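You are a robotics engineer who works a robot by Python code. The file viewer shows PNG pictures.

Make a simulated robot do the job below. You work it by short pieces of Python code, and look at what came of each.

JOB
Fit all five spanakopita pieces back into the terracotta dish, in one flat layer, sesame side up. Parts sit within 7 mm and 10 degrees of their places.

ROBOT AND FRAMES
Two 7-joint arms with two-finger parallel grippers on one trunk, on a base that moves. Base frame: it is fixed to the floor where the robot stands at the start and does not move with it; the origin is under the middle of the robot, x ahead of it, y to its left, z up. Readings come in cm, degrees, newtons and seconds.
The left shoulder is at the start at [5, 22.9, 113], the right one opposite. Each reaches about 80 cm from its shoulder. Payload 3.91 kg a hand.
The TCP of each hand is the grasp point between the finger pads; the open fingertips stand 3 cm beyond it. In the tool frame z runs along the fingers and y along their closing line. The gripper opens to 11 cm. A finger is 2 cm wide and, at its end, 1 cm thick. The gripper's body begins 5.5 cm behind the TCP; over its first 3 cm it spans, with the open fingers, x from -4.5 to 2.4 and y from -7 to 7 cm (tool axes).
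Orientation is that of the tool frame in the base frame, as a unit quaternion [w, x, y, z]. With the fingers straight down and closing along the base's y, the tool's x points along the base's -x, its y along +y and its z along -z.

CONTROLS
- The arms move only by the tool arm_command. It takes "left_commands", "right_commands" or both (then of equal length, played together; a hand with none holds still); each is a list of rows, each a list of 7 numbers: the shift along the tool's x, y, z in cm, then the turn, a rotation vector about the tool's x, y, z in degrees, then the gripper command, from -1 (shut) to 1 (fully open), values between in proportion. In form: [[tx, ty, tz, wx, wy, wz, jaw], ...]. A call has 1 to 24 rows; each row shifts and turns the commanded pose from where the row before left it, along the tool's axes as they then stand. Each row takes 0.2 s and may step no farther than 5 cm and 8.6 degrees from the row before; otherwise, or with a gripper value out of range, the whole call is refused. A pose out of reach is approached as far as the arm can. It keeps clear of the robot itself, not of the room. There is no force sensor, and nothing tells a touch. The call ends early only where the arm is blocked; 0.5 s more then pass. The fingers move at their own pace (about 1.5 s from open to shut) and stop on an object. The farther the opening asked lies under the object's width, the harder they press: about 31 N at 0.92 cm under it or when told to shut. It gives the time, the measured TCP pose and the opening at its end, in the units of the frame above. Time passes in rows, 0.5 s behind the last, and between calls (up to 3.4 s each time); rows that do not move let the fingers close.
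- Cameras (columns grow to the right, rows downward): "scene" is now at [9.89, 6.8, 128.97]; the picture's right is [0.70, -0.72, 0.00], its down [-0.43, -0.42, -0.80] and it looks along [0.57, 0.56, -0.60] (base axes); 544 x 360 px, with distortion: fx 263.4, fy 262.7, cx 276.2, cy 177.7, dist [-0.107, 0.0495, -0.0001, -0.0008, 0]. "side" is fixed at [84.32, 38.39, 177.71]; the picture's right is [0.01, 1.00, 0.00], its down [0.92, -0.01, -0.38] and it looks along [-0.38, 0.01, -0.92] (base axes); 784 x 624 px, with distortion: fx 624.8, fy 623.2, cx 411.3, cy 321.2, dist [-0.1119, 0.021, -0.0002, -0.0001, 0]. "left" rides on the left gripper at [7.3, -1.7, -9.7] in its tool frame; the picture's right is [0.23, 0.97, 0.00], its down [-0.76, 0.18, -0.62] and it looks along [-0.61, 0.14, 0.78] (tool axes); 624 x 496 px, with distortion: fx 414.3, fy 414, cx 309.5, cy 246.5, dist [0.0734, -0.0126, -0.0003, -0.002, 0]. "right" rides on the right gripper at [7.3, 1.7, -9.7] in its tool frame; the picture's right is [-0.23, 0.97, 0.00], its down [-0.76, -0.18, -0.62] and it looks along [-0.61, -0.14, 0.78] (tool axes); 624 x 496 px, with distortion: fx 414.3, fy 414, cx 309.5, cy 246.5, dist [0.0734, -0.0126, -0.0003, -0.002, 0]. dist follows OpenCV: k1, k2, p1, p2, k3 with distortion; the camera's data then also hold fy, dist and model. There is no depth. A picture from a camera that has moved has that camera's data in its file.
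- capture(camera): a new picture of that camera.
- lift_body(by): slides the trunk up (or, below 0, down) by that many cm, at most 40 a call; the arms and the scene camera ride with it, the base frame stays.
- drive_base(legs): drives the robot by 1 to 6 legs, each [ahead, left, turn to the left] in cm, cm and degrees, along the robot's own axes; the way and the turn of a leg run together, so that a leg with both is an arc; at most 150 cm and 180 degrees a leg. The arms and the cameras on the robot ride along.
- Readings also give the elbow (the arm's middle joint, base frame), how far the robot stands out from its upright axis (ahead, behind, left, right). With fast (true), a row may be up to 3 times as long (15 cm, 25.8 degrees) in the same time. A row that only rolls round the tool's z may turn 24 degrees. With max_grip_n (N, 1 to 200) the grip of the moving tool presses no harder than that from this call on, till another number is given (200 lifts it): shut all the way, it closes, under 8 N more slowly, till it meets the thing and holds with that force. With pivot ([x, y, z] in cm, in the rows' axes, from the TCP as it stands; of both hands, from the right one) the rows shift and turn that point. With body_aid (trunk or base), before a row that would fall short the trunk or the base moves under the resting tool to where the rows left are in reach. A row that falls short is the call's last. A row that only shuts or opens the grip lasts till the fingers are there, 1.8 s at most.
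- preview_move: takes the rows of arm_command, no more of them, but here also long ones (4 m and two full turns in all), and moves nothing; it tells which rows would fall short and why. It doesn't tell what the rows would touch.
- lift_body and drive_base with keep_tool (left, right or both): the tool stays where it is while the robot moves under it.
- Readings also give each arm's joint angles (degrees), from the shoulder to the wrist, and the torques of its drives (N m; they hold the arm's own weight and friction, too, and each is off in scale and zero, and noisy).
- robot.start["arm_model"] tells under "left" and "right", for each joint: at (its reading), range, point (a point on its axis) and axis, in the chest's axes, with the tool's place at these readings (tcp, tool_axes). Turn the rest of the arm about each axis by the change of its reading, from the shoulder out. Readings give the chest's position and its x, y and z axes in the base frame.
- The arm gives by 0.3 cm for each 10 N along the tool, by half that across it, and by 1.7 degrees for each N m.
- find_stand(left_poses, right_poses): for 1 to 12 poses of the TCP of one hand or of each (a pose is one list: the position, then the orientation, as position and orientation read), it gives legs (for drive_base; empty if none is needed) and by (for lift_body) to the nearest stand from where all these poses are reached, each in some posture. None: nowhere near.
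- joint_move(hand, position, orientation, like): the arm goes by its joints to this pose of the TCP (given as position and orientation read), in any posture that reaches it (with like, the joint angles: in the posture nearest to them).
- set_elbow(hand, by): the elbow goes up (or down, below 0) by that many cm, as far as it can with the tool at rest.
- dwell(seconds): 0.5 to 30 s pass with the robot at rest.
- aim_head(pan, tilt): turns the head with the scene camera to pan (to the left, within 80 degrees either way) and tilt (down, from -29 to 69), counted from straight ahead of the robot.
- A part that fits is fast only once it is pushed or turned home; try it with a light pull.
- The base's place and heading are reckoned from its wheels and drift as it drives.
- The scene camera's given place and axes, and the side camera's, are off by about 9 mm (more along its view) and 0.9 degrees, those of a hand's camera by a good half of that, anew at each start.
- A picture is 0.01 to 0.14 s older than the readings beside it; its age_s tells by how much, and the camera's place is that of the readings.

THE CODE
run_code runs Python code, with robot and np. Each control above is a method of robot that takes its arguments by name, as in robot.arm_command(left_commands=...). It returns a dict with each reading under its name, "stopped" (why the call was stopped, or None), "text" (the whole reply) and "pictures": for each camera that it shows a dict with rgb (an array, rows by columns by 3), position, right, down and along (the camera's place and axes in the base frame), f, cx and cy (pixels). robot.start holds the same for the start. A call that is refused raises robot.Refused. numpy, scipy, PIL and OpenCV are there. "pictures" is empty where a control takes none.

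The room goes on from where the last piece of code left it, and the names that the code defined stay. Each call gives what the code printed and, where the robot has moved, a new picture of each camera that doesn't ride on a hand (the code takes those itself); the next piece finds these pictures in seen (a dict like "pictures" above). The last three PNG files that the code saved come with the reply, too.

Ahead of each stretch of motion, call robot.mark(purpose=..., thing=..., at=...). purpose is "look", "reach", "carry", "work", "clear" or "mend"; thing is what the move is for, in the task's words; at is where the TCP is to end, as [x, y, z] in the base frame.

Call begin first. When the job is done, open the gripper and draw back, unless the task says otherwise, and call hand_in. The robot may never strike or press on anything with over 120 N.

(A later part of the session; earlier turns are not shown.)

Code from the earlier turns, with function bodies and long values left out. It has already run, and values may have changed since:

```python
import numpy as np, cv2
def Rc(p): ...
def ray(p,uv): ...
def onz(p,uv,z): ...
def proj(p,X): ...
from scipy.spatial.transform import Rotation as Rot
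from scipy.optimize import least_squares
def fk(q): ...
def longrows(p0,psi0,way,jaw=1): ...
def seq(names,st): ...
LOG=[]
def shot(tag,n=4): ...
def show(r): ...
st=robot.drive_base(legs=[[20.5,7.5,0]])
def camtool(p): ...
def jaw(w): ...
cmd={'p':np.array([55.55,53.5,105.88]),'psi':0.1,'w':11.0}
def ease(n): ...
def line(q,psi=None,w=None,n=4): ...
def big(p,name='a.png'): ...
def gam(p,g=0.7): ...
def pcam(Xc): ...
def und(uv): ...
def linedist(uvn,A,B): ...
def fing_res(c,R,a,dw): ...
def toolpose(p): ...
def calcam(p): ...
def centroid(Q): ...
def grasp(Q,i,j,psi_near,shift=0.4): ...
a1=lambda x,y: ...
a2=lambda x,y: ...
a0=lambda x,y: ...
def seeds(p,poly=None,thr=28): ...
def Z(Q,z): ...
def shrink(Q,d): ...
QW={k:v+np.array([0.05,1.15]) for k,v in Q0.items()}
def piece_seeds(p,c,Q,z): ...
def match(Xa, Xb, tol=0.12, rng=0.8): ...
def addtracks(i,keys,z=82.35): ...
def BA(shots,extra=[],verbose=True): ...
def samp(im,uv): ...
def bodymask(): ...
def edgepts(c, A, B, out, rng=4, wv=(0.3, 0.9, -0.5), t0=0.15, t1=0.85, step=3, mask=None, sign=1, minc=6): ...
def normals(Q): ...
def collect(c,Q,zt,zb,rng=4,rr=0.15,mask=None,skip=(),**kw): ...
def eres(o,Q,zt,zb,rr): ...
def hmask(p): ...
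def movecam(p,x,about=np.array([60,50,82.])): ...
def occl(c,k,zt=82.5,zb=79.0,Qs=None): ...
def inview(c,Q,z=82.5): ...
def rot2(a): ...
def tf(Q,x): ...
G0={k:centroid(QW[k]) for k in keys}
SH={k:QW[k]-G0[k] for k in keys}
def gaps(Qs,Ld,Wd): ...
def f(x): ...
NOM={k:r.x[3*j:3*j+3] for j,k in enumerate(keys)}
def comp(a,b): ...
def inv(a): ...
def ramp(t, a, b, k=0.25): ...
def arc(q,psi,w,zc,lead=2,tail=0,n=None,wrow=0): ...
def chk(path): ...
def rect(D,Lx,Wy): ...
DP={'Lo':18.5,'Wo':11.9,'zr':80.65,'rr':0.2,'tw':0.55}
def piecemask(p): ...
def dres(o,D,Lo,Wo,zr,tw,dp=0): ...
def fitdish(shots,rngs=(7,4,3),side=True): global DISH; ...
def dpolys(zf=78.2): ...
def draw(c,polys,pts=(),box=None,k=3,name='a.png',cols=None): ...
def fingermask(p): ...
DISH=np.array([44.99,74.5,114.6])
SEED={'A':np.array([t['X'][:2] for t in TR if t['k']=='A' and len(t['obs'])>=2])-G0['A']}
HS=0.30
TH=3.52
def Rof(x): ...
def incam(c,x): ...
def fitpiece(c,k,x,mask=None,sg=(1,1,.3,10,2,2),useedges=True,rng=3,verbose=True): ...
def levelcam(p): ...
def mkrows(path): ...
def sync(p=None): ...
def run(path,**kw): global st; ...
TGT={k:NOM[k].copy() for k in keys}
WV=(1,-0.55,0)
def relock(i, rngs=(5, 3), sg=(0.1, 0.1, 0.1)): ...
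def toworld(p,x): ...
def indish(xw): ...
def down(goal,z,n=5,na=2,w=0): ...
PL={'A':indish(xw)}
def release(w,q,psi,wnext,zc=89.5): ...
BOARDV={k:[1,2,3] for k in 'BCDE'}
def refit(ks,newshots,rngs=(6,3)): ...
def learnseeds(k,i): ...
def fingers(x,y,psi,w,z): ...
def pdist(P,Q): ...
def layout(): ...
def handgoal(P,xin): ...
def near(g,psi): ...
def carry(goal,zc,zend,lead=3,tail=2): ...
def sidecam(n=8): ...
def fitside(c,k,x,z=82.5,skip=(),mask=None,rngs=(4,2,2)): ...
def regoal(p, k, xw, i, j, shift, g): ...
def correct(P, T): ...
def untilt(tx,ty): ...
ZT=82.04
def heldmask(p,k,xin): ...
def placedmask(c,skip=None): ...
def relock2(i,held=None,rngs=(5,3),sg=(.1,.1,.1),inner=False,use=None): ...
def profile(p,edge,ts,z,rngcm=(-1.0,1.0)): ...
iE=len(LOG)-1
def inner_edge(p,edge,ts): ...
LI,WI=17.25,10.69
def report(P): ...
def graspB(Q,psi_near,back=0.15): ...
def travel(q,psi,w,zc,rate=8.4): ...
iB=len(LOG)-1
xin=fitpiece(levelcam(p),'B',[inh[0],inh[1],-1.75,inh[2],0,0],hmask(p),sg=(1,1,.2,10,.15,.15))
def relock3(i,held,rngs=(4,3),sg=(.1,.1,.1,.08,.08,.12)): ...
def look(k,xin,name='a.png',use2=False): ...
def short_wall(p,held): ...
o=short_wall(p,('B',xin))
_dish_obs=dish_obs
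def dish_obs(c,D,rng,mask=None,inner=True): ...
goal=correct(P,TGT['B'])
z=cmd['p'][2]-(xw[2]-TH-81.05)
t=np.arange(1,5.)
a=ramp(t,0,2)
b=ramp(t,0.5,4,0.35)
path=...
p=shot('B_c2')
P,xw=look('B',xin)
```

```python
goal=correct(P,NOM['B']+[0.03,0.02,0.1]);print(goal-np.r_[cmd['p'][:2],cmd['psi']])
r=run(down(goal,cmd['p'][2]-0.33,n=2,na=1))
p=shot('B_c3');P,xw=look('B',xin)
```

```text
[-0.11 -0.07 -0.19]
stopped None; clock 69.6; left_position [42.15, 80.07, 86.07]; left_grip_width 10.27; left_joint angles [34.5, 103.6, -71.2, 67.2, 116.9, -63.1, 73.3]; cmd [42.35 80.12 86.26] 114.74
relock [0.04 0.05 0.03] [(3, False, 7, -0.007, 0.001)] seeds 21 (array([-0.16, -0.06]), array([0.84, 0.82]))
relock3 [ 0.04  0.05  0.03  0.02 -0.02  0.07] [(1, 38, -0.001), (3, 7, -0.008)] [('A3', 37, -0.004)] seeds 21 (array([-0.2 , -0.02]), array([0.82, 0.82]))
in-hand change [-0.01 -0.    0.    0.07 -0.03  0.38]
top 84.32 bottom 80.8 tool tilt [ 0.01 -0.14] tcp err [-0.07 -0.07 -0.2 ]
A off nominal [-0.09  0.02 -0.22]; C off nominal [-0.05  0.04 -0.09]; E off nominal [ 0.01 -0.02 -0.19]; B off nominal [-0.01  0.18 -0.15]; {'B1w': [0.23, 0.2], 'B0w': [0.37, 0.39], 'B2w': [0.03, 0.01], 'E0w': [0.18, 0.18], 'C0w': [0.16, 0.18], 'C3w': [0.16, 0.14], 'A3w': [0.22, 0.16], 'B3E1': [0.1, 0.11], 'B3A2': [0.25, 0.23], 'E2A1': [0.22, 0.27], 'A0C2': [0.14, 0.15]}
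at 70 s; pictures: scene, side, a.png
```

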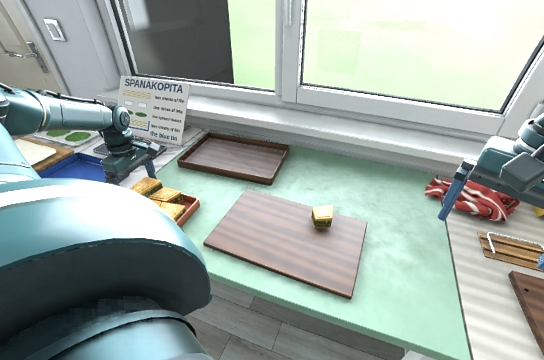

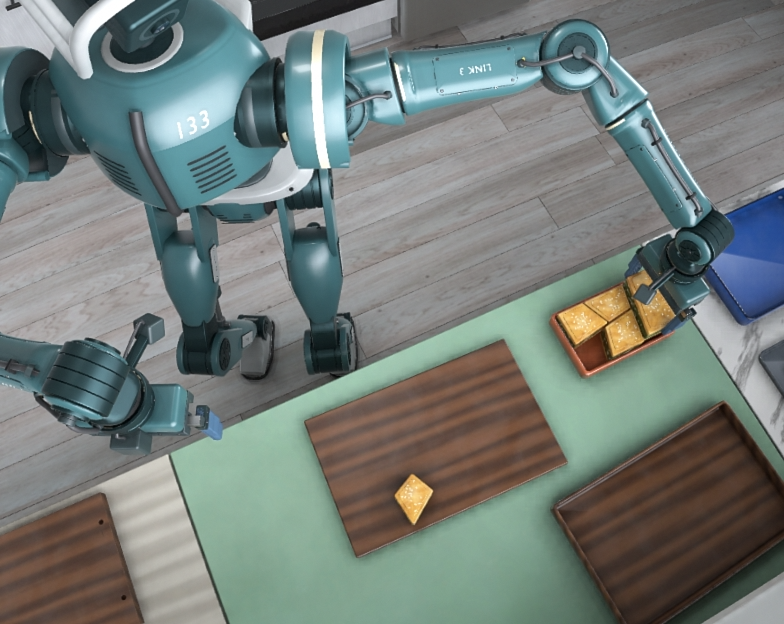

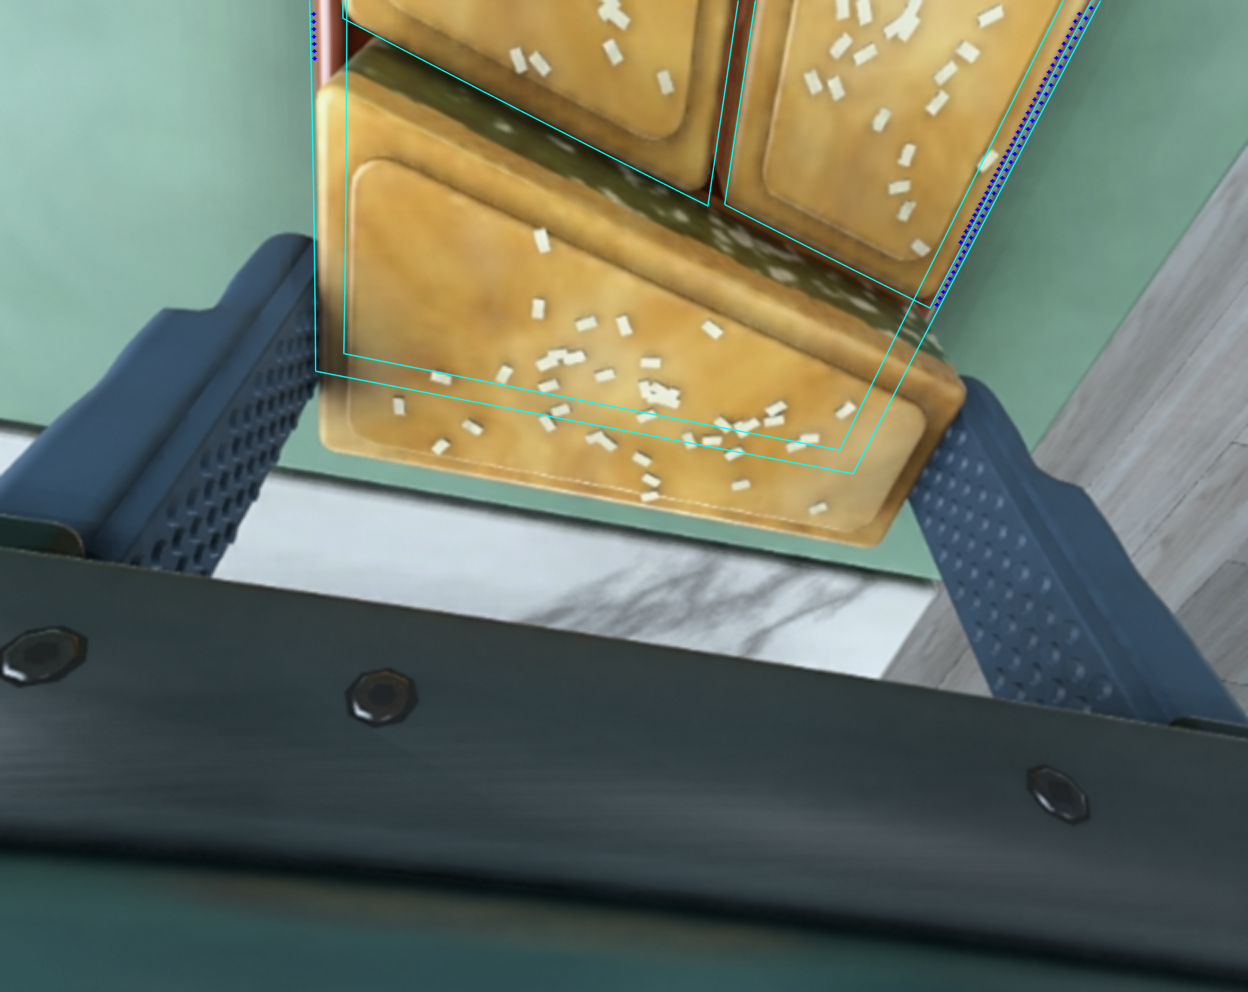

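```python
d=rot2(DISH[2])@np.array([0.03,-0.09]);goal=np.r_[cmd['p'][:2]+d,cmd['psi']+0.08]
z0=cmd['p'][2];z=z0-(xw[2]-TH-78.7)
path=[(np.r_[goal[:2],z0+(z-z0)*b],goal[2],0) for b in (0,0.05,0.2,0.5,0.85,1)]
r=run(path)
p=shot('B_set');P,xw=look('B',xin)
```

```text
stopped None; clock 71.3; left_position [42.46, 80.12, 84.07]; left_grip_width 10.27; left_joint angles [34.0, 101.2, -72.8, 65.6, 117.4, -60.7, 72.8]; cmd [42.42 80.18 84.16] 114.82
relock [-0.02 -0.04 -0.08] [(3, False, 31, 0.003, 0.001)] seeds 17 (array([-0.04,  0.01]), array([0.14, 0.25]))
relock3 [-0.02 -0.04 -0.08 -0.    0.02 -0.01] [(3, 31, 0.004)] [('A3', 42, 0.0)] seeds 17 (array([-0.02,  0.  ]), array([0.14, 0.24]))
in-hand change [-0.   -0.   -0.01 -0.03 -0.1   0.27]
top 82.15 bottom 78.63 tool tilt [-0.1  -0.21] tcp err [ 0.07 -0.12 -0.27]
A off nominal [-0.09  0.02 -0.22]; C off nominal [-0.05  0.04 -0.09]; E off nominal [ 0.01 -0.02 -0.19]; B off nominal [-0.09 -0.01 -0.22]; {'B1w': [0.31, 0.28], 'B0w': [0.19, 0.2], 'B2w': [0.22, 0.2], 'E0w': [0.18, 0.18], 'C0w': [0.16, 0.18], 'C3w': [0.16, 0.14], 'A3w': [0.22, 0.16], 'B3E1': [0.06, 0.08], 'B3A2': [0.22, 0.21], 'E2A1': [0.22, 0.27], 'A0C2': [0.14, 0.15]}
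at 71 s; pictures: scene, side, a.png
```

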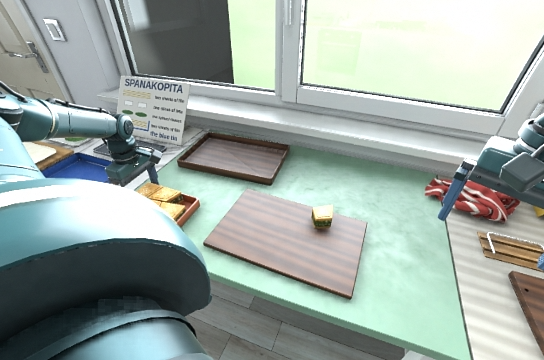

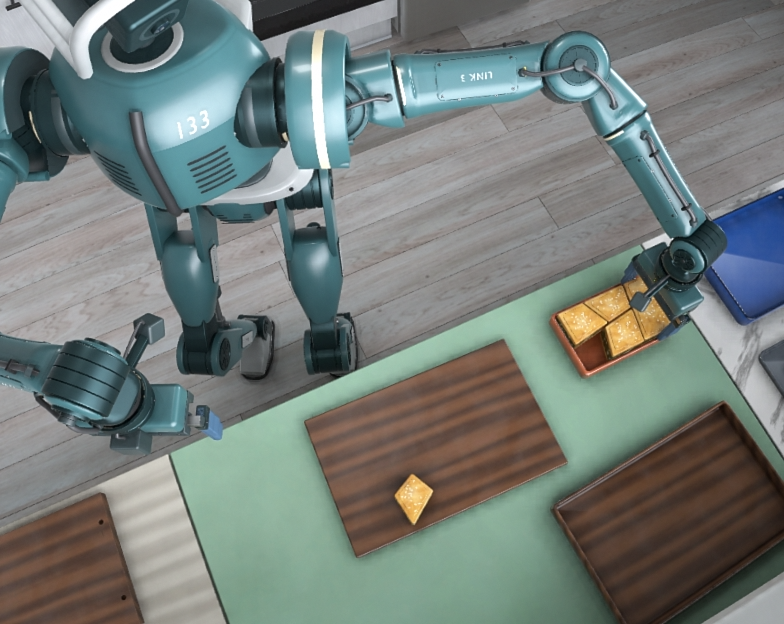

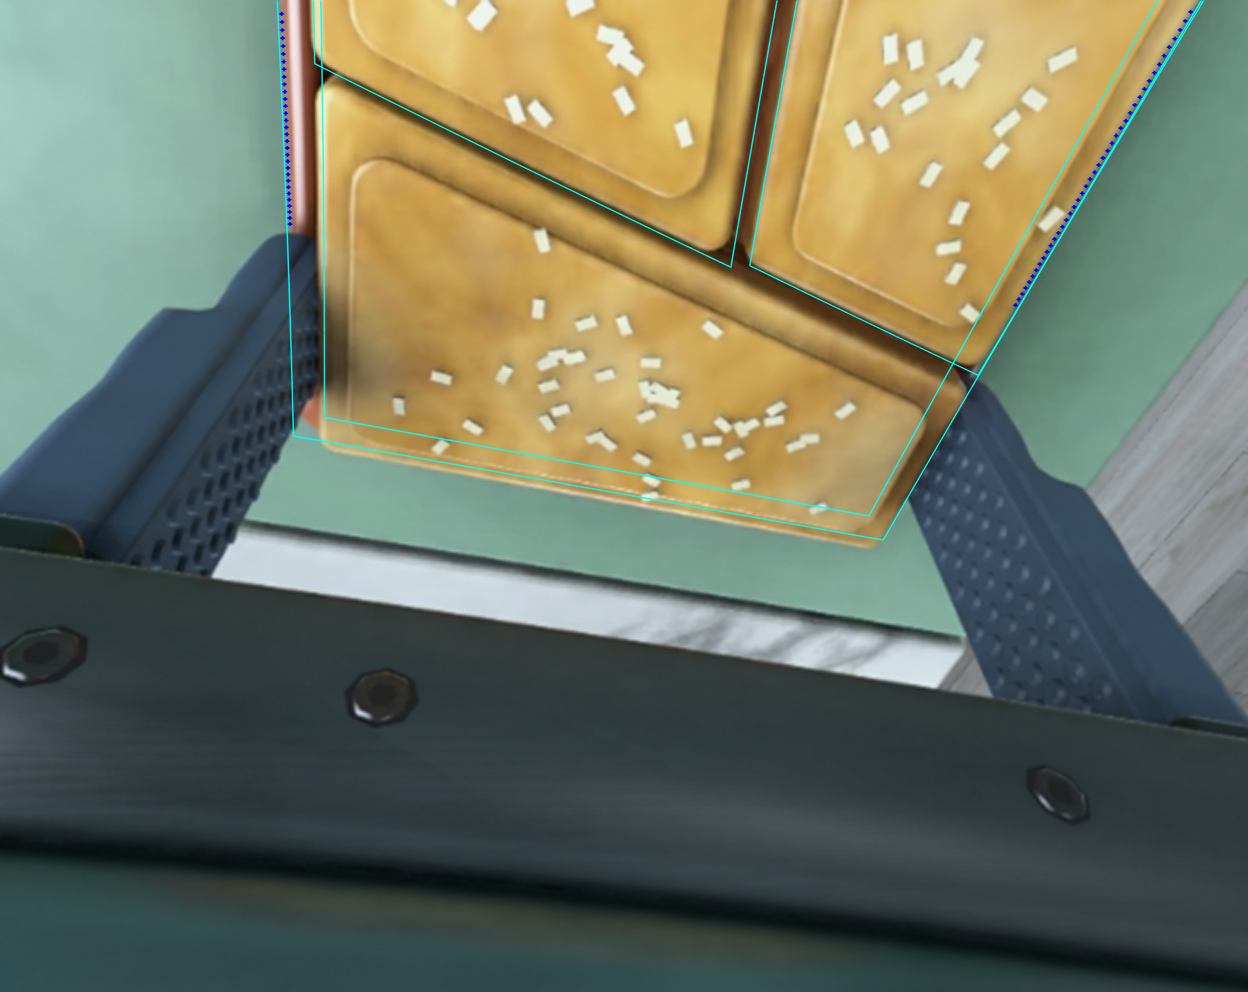

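```python
d=rot2(DISH[2])@np.array([0.06,0]);p0=cmd['p']+[d[0],d[1],-0.08];ps=cmd['psi']
robot.mark(purpose='clear',thing='long spanakopita piece',at=[float(p0[0]),float(p0[1]),float(p0[2]+3.0)])
r=run([(p0,ps,0),(p0,ps,11),(p0+[0,0,1.0],ps,11),(p0+[0,0,2.3],ps,11),(p0+[0,0,3.0],ps,11)])
p=shot('B_rel');O=relock2(len(LOG)-1,use=['A','E']);x0=comp(DISH,P)
xa=fitpiece(calcam(p),'B',[x0[0],x0[1],ZT,x0[2],0,0],hmask(p),sg=(1,1,.1,10,.3,.3));PL['B']=indish(xa);report({**PL,'D':NOM['D']})
draw(calcam(p),dpolys(78.5)[:2]+[Z(tf(SH[j],comp(DISH,PL[j])),ZT) for j in PL],[o['uv'] for o in O],None,2,'b.png')
if abs(xa[2]-ZT)<0.2 and st['left_grip_width']>10.8:
    gD=grasp(QW['D'],0,2,-36,shift=0.8)
    path=travel([*gD[0],86.8],gD[1],6.0,89.0);chk(path)
    robot.mark(purpose='reach',thing='last spanakopita piece',at=[float(gD[0][0]),float(gD[0][1]),84.4])
    r=run(path)
    p=shot('D_lo');iD=len(LOG)-1;print(toolpose(p)[0]-cmd['p'],st['left_elbow'])
    draw(calcam(p),[Z(QW['D'],82.5),Z(QW['D'],79)],[],None,2)
```

```text
stopped None; clock 72.9; left_position [42.44, 80.17, 86.98]; left_grip_width 10.99; left_joint angles [34.6, 104.0, -69.9, 67.1, 116.5, -64.4, 73.7]; cmd [42.4  80.24 87.08] 114.82
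relock [-0.07  0.06 -0.07] [(0, False, 60, 0.003, 0.004), (1, False, 19, -0.007, 0.003), (3, False, 46, -0.006, 0.004)] seeds 18 (array([-0.28, -0.13]), array([0.71, 0.74]))
B [42.97 80.09 82.01 95.75 -0.28  0.03] seeds 31 rms 0.44 [(0, np.True_, 39, 0.003), (1, np.True_, 57, 0.009), (2, np.True_, 19, -0.005), (3, np.False_, 4, 0.019)]
A off nominal [-0.09  0.02 -0.22]; C off nominal [-0.05  0.04 -0.09]; E off nominal [ 0.01 -0.02 -0.19]; B off nominal [-0.07 -0.06 -0.2 ]; D off nominal [0. 0. 0.]; {'B1w': [0.29, 0.26], 'B0w': [0.13, 0.15], 'B2w': [0.27, 0.25], 'E0w': [0.18, 0.18], 'D0w': [0.18, 0.22], 'D3w': [0.2, 0.21], 'C0w': [0.16, 0.18], 'C3w': [0.16, 0.14], 'A3w': [0.22, 0.16], 'B3E1': [0.09, 0.11], 'B3A2': [0.25, 0.23], 'E2A1': [0.22, 0.27], 'E3D1': [0.19, 0.17], 'C1D2': [0.22, 0.23], 'A0C2': [0.14, 0.15]}
grasp [72.21 40.39] psi -36.1 width 4.4 max 4.54 along edges 2.0 4.24 of [4.28 5.92] G [72.94 40.04]
21 max step 3.46 8.38 every row is in reach
stopped None; clock 77.5; left_position [72.15, 40.35, 86.67]; left_grip_width 5.96; left_joint angles [58.6, 48.2, -55.3, 83.7, 68.6, -97.4, -8.6]; cmd [72.21 40.39 86.8 ] -36.07
[-0.09  0.01 -0.14] [44.96, 52.46, 102.26]
at 78 s; pictures: scene, side, b.png, a.png
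```

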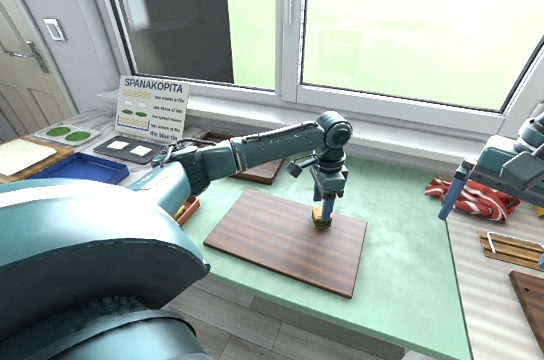

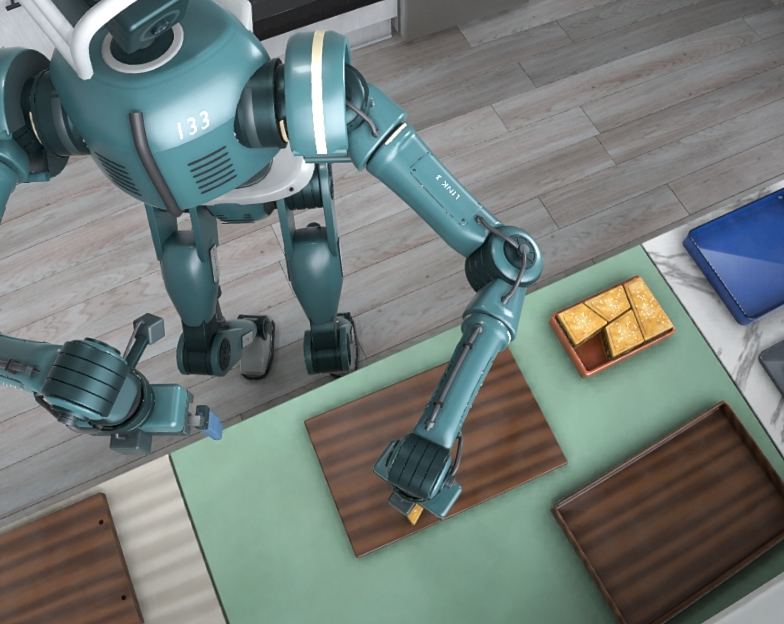

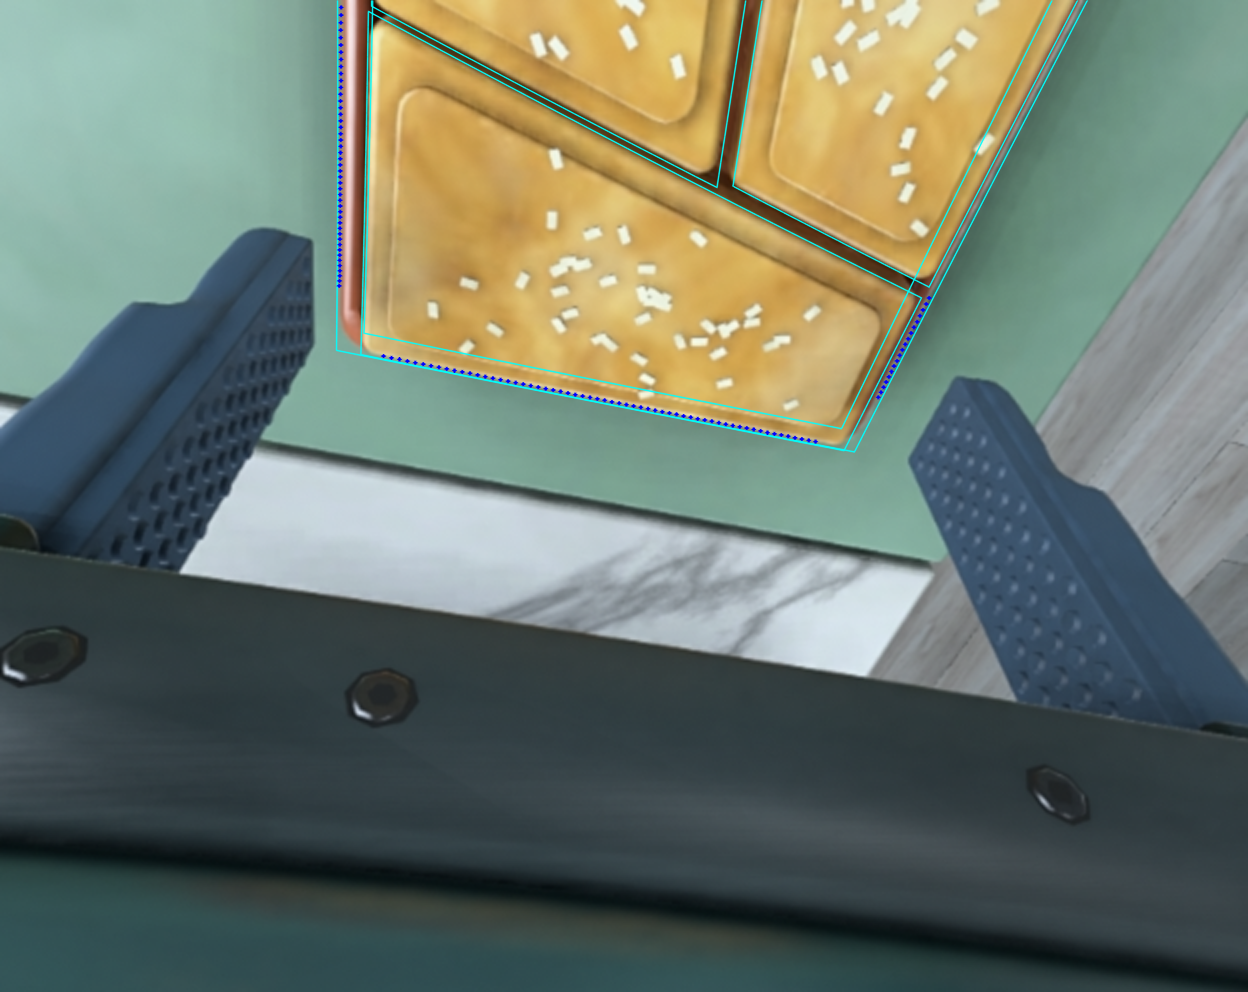

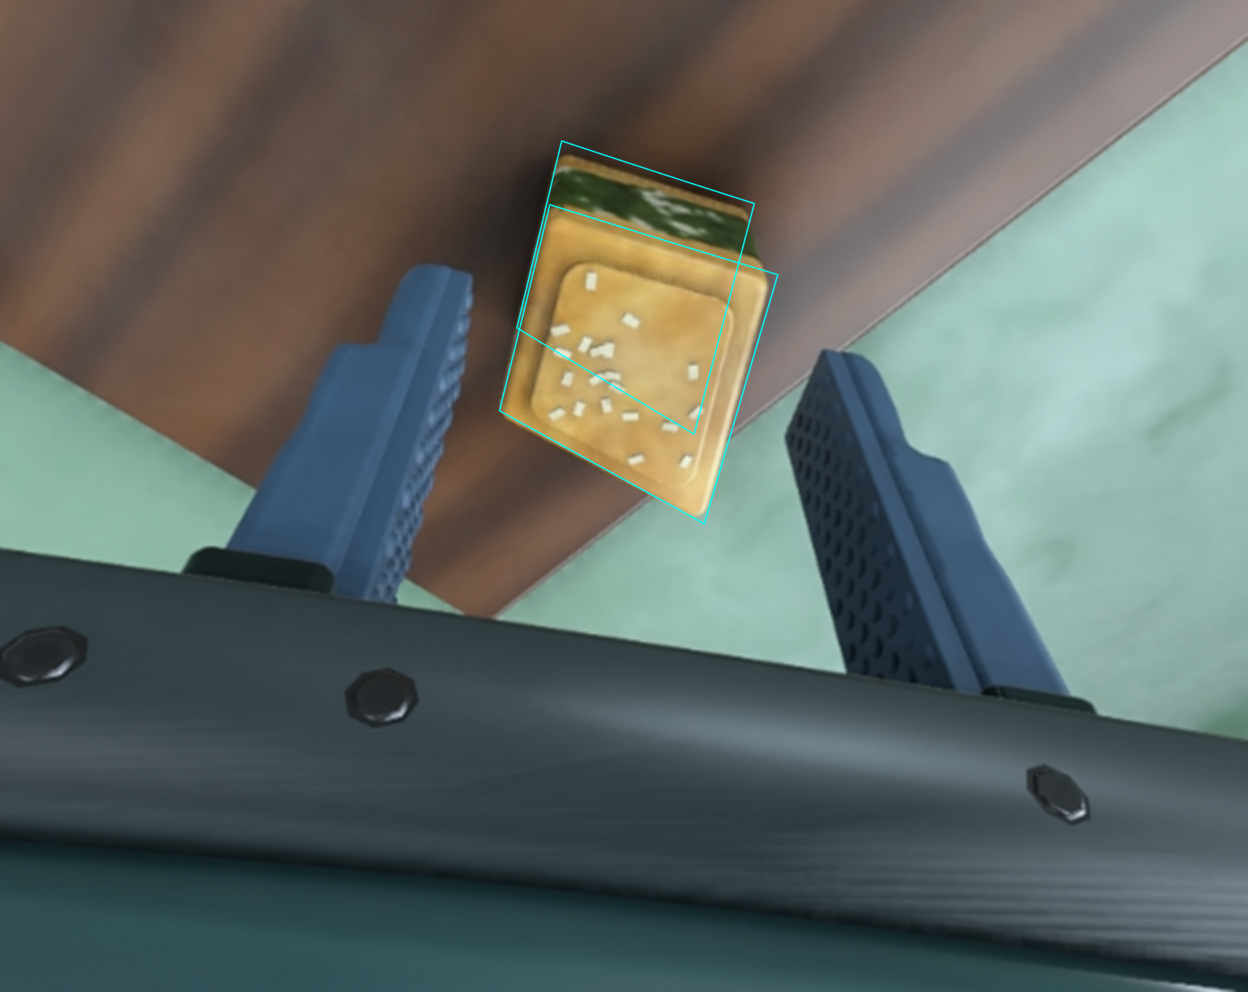

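```python
BOARDV['D']+= [iE,iB]
O=refit('D',[iD],rngs=(7,4,3));learnseeds('D',iD);layout()
p=LOG[iD]
draw(calcam(p),[Z(QW['D'],82.5),Z(QW['D'],79)],[o['uv'] for o in O if o['s']==iD],(220,50,420,280),4)
report({**PL,'D':NOM['D']})
goal,z,wm=regoal(p,'D',np.array([*G0['D'],82.5,0,0,0]),0,2,0.8,1.1)
print(p['tp'],toolpose(p)[0],p['pose'][0])
```

```text
pose corr [[-0.07  0.07 -0.03]]
D [4.26 5.2  5.81 4.1 ] [ 90.32 106.21  64.95  98.51] [ -40.23   33.56  148.6  -129.91] 22.421079099420012
[('D0', None, 10, -0.011), ('D3', None, 9, 0.008), ('D2', 1, 11, 0.0), ('D0', 2, 9, 0.038), ('D0', 20, 13, -0.012), ('D3', 27, 13, -0.005), ('D1', 35, 27, -0.0), ('D2', 35, 29, -0.0), ('D3', 35, 23, -0.002)]
D seeds 18
[16.82 10.29  0.19] 0.022737246859776072
A off nominal [-0.09  0.01 -0.24]; C off nominal [-0.05  0.05 -0.09]; E off nominal [ 0.03 -0.02 -0.32]; B off nominal [-0.06 -0.06 -0.18]; D off nominal [0. 0. 0.]; {'B1w': [0.29, 0.26], 'B0w': [0.13, 0.15], 'B2w': [0.27, 0.25], 'E0w': [0.18, 0.18], 'D0w': [0.22, 0.18], 'D3w': [0.22, 0.21], 'C0w': [0.16, 0.18], 'C3w': [0.16, 0.14], 'A3w': [0.22, 0.16], 'B3E1': [0.09, 0.11], 'B3A2': [0.25, 0.23], 'E2A1': [0.22, 0.27], 'E3D1': [0.19, 0.25], 'C1D2': [0.24, 0.26], 'A0C2': [0.14, 0.15]}
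grasp [72.2  40.36] psi -35.8 width 4.37 max 4.52 along edges 1.96 4.14 of [4.26 5.81] G [72.94 40.01]
delta [ 0.15 -0.1  -2.24] 0.2 tilt [-0.04 -0.09]
[72.15 40.35 86.67] [72.12 40.39 86.66] [72.05 40.47 86.64]
at 78 s; pictures: a.png
```

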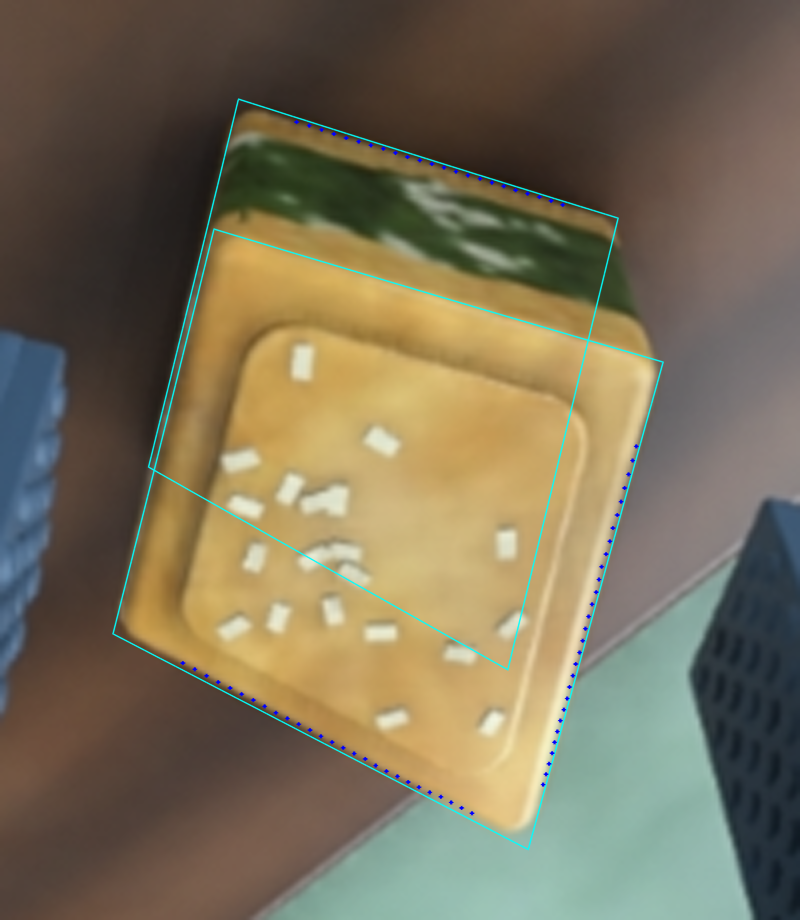

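```python
path=down(goal,z-0.03,n=4,na=2,w=5.4);path.append((path[-1][0],path[-1][1],0))
r=run(path,max_grip_n=14)
p=shot('D_grip');print(toolpose(p)[0]-cmd['p'])
inh=comp(inv(np.array([72.2,40.36,-35.8])),np.r_[G0['D'],0]);print(inh)
xin=fitpiece(levelcam(p),'D',[inh[0],inh[1],-1.9,inh[2],0,0],hmask(p),sg=(1,1,.2,10,.15,.15))
if 4.3<st['left_grip_width']<4.65 and xin[2]>-2.06:
    hg=handgoal(NOM['D'],xin)
    robot.mark(purpose='carry',thing='last spanakopita piece',at=[float(hg[0]),float(hg[1]),85.4])
    r=run(line(cmd['p']+[0,0,1.2],n=3))
    p=shot('D_lift');print(toolpose(p)[0]-cmd['p'])
    xin2=fitpiece(levelcam(p),'D',xin,hmask(p),sg=(1,1,.3,10,3,3))
big(p)
```

```text
stopped None; clock 79.6; left_position [72.18, 40.05, 84.36]; left_grip_width 4.45; left_joint angles [56.7, 47.3, -56.0, 82.2, 67.3, -94.7, -9.1]; cmd [72.36 40.28 84.53] -35.87
[-0.15 -0.13 -0.19]
[ 0.79  0.17 35.8 ]
D [ 0.74  0.16 -1.82 35.41  0.02 -0.05] seeds 16 rms 0.69 [(1, np.True_, 30, -0.004), (2, np.True_, 31, 0.005), (3, np.False_, 26, -0.002)]
stopped None; clock 80.6; left_position [72.17, 40.13, 85.67]; left_grip_width 4.47; left_joint angles [57.8, 47.6, -55.5, 82.9, 67.9, -96.3, -8.9]; cmd [72.36 40.28 85.73] -35.87
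[-0.17 -0.12 -0.13]
D [ 0.75  0.17 -1.83 35.46  0.13  0.01] seeds 16 rms 0.44 [(1, np.True_, 30, -0.003), (2, np.True_, 28, 0.002), (3, np.False_, 26, 0.0)]
at 81 s; pictures: scene, side, a.png
```

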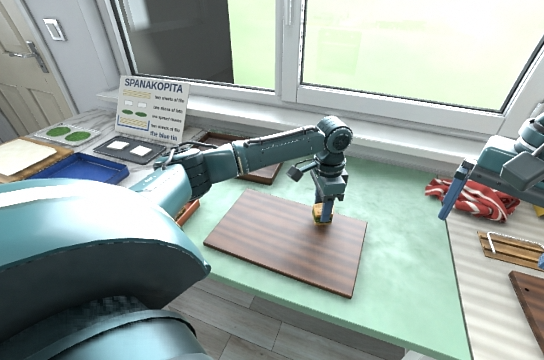

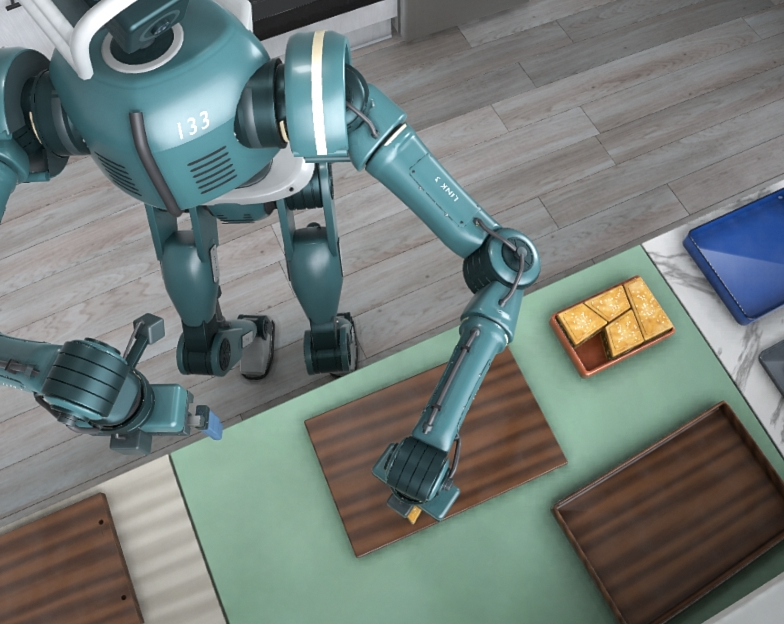

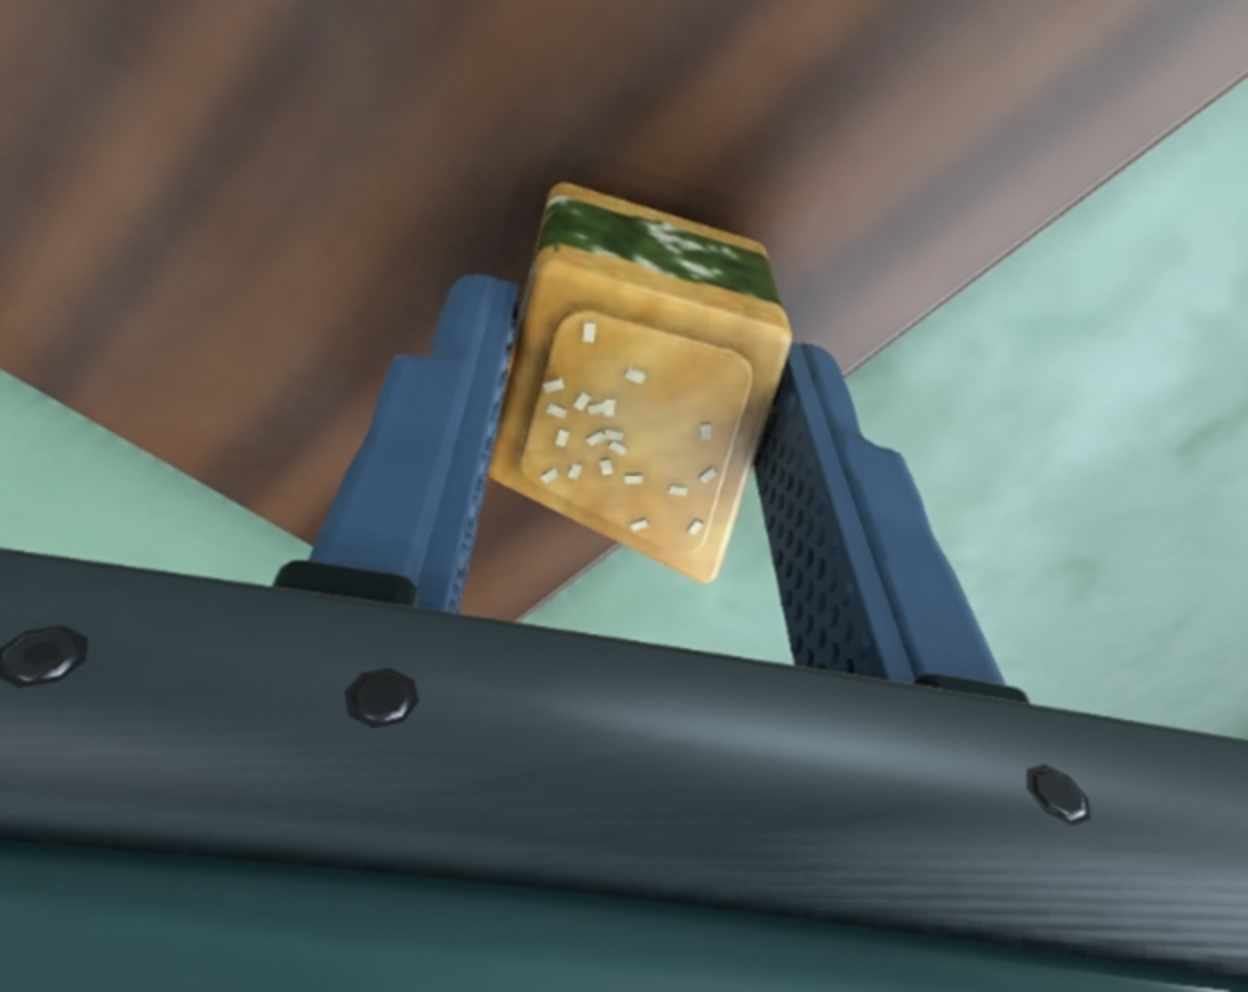

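```python
def dg(x): return np.concatenate([v for n,v in gaps({k:tf(SH[k],v) for k,v in {**PL,'D':x}.items()},LI,WI).items() if 'D' in n])
TGT['D']=least_squares(lambda x:dg(x)-0.22,NOM['D']).x;report({**PL,'D':TGT['D']})
goal=near(handgoal(TGT['D'],xin),118);print(goal)
path=carry(goal,90.3,88.4,lead=2);chk(path)
r=run(path)
p=shot('D_c1');P,xw=look('D',xin)
```

```text
A off nominal [-0.09  0.01 -0.24]; C off nominal [-0.05  0.05 -0.09]; E off nominal [ 0.03 -0.02 -0.32]; B off nominal [-0.06 -0.06 -0.18]; D off nominal [ 0.    0.02 -0.12]; {'B1w': [0.29, 0.26], 'B0w': [0.13, 0.15], 'B2w': [0.27, 0.25], 'E0w': [0.18, 0.18], 'D0w': [0.25, 0.2], 'D3w': [0.23, 0.21], 'C0w': [0.16, 0.18], 'C3w': [0.16, 0.14], 'A3w': [0.22, 0.16], 'B3E1': [0.09, 0.11], 'B3A2': [0.25, 0.23], 'E2A1': [0.22, 0.27], 'E3D1': [0.2, 0.25], 'C1D2': [0.22, 0.23], 'A0C2': [0.14, 0.15]}
[ 50.36  69.79 118.77]
24 max step 2.43 8.37 every row is in reach
stopped None; clock 85.7; left_position [50.32, 69.59, 88.12]; left_grip_width 4.47; left_joint angles [33.0, 103.1, -56.3, 88.0, 102.7, -68.2, 104.7]; cmd [50.36 69.79 88.4 ] 118.77
relock [-0.    0.07  0.09] [(3, False, 10, -0.011, 0.003), (1, False, 3, 0.01, 0.001)] seeds 23 (array([0.23, 0.24]), array([0.61, 0.34]))
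relock3 [-0.01  0.09  0.09  0.02 -0.01  0.21] [(3, 10, -0.01), (1, 4, 0.003)] [('C3', 24, -0.007)] seeds 23 (array([0.2 , 0.05]), array([0.54, 0.19]))
in-hand change [ 0.02  0.   -0.02  0.27  0.2  -0.06]
top 86.45 bottom 82.93 tool tilt [-0.07 -0.01] tcp err [-0.07 -0.09 -0.13]
A off nominal [-0.09  0.01 -0.24]; C off nominal [-0.05  0.05 -0.09]; E off nominal [ 0.03 -0.02 -0.32]; B off nominal [-0.06 -0.06 -0.18]; D off nominal [-0.05  0.14  0.2 ]; {'B1w': [0.29, 0.26], 'B0w': [0.13, 0.15], 'B2w': [0.27, 0.25], 'E0w': [0.18, 0.18], 'D0w': [0.35, 0.33], 'D3w': [0.17, 0.17], 'C0w': [0.16, 0.18], 'C3w': [0.16, 0.14], 'A3w': [0.22, 0.16], 'B3E1': [0.09, 0.11], 'B3A2': [0.25, 0.23], 'E2A1': [0.22, 0.27], 'E3D1': [0.27, 0.35], 'C1D2': [0.09, 0.12], 'A0C2': [0.14, 0.15]}
at 86 s; pictures: scene, side, a.png
```

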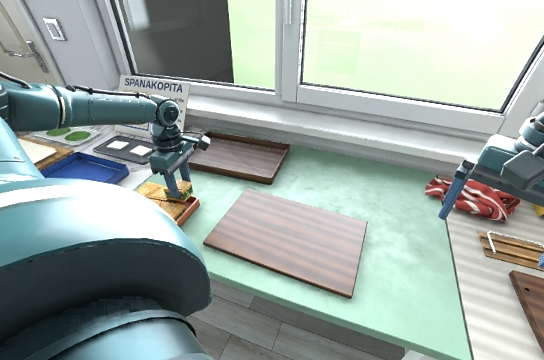

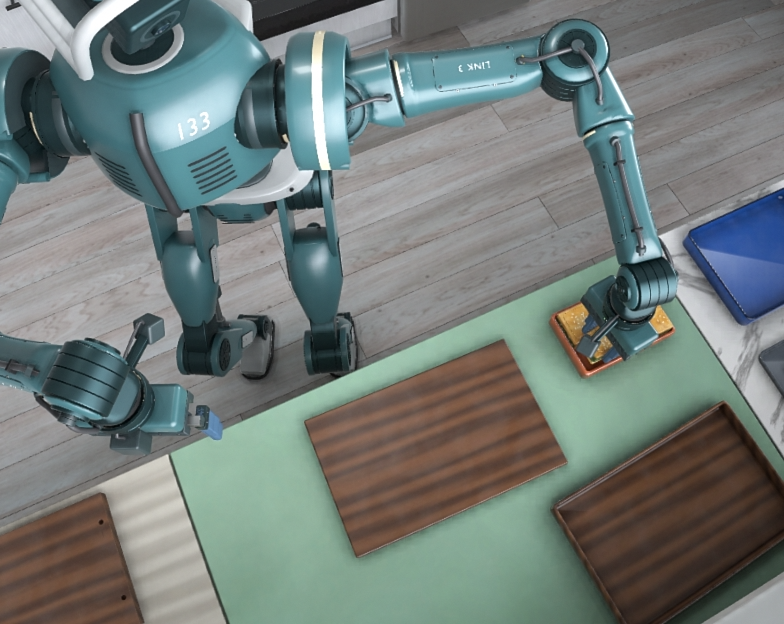

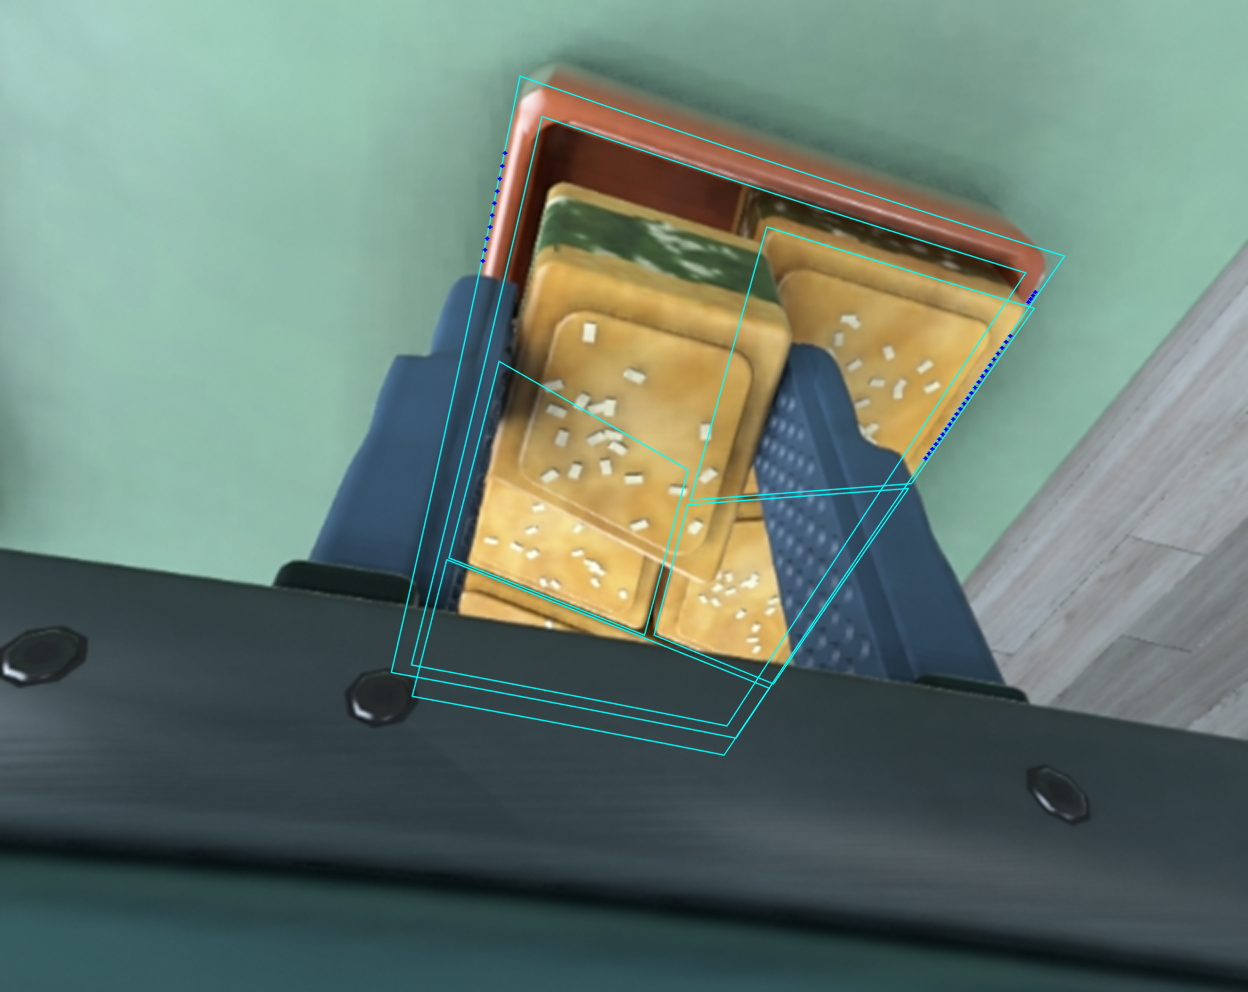

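```python
d=rot2(DISH[2])@np.array([0.02,-0.08]);goal=np.r_[cmd['p'][:2]+d,cmd['psi']-0.15]
z0=cmd['p'][2];z=z0-(xw[2]-TH-81.0)
path=[(np.r_[goal[:2],z0+(z-z0)*b],goal[2],0) for b in (0.1,0.35,0.7,1)]
r=run(path)
p=shot('D_c2');P,xw=look('D',xin)
inner_edge(p,2,np.linspace(.62,.85,10))
```

```text
stopped None; clock 86.9; left_position [50.29, 69.74, 86.35]; left_grip_width 4.47; left_joint angles [32.0, 101.3, -57.5, 86.9, 102.0, -65.9, 104.6]; cmd [50.43 69.84 86.47] 118.62
relock [0.01 0.08 0.02] [(3, False, 6, -0.016, 0.002), (1, False, 3, 0.01, 0.001)] seeds 25 (array([0.97, 0.23]), array([0.68, 0.35]))
relock3 [-0.01  0.11  0.01  0.   -0.    0.42] [(3, 7, -0.014), (1, 5, -0.0)] [('C3', 26, -0.002), ('E2', 6, -0.041)] seeds 25 (array([ 0.13, -0.05]), array([0.56, 0.22]))
in-hand change [0.   0.   0.   0.23 0.21 0.1 ]
top 84.51 bottom 80.99 tool tilt [0.06 0.01] tcp err [-0.03 -0.08 -0.15]
A off nominal [-0.09  0.01 -0.24]; C off nominal [-0.05  0.05 -0.09]; E off nominal [ 0.03 -0.02 -0.32]; B off nominal [-0.06 -0.06 -0.18]; D off nominal [-0.03  0.    0.29]; {'B1w': [0.29, 0.26], 'B0w': [0.13, 0.15], 'B2w': [0.27, 0.25], 'E0w': [0.18, 0.18], 'D0w': [0.21, 0.19], 'D3w': [0.18, 0.19], 'C0w': [0.16, 0.18], 'C3w': [0.16, 0.14], 'A3w': [0.22, 0.16], 'B3E1': [0.09, 0.11], 'B3A2': [0.25, 0.23], 'E2A1': [0.22, 0.27], 'E3D1': [0.21, 0.3], 'C1D2': [0.21, 0.26], 'A0C2': [0.14, 0.15]}
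[-0.4  -0.36 -0.32 -0.28 -0.24 -0.2  -0.16 -0.12 -0.08 -0.04 -0.    0.04  0.08  0.12  0.16  0.2   0.24  0.28  0.32  0.36  0.4   0.44  0.48]
[[ 55  57  58  58  59  60  60  69  98 107 103 118 119 126 139 154 166 166 163 164 164 161 156]
 [ 24  25  26  26  27  27  26  29  52  58  58  74  69  70  81  95 107 106 100  99  99  97  95]]
at 87 s; pictures: scene, side, a.png
```

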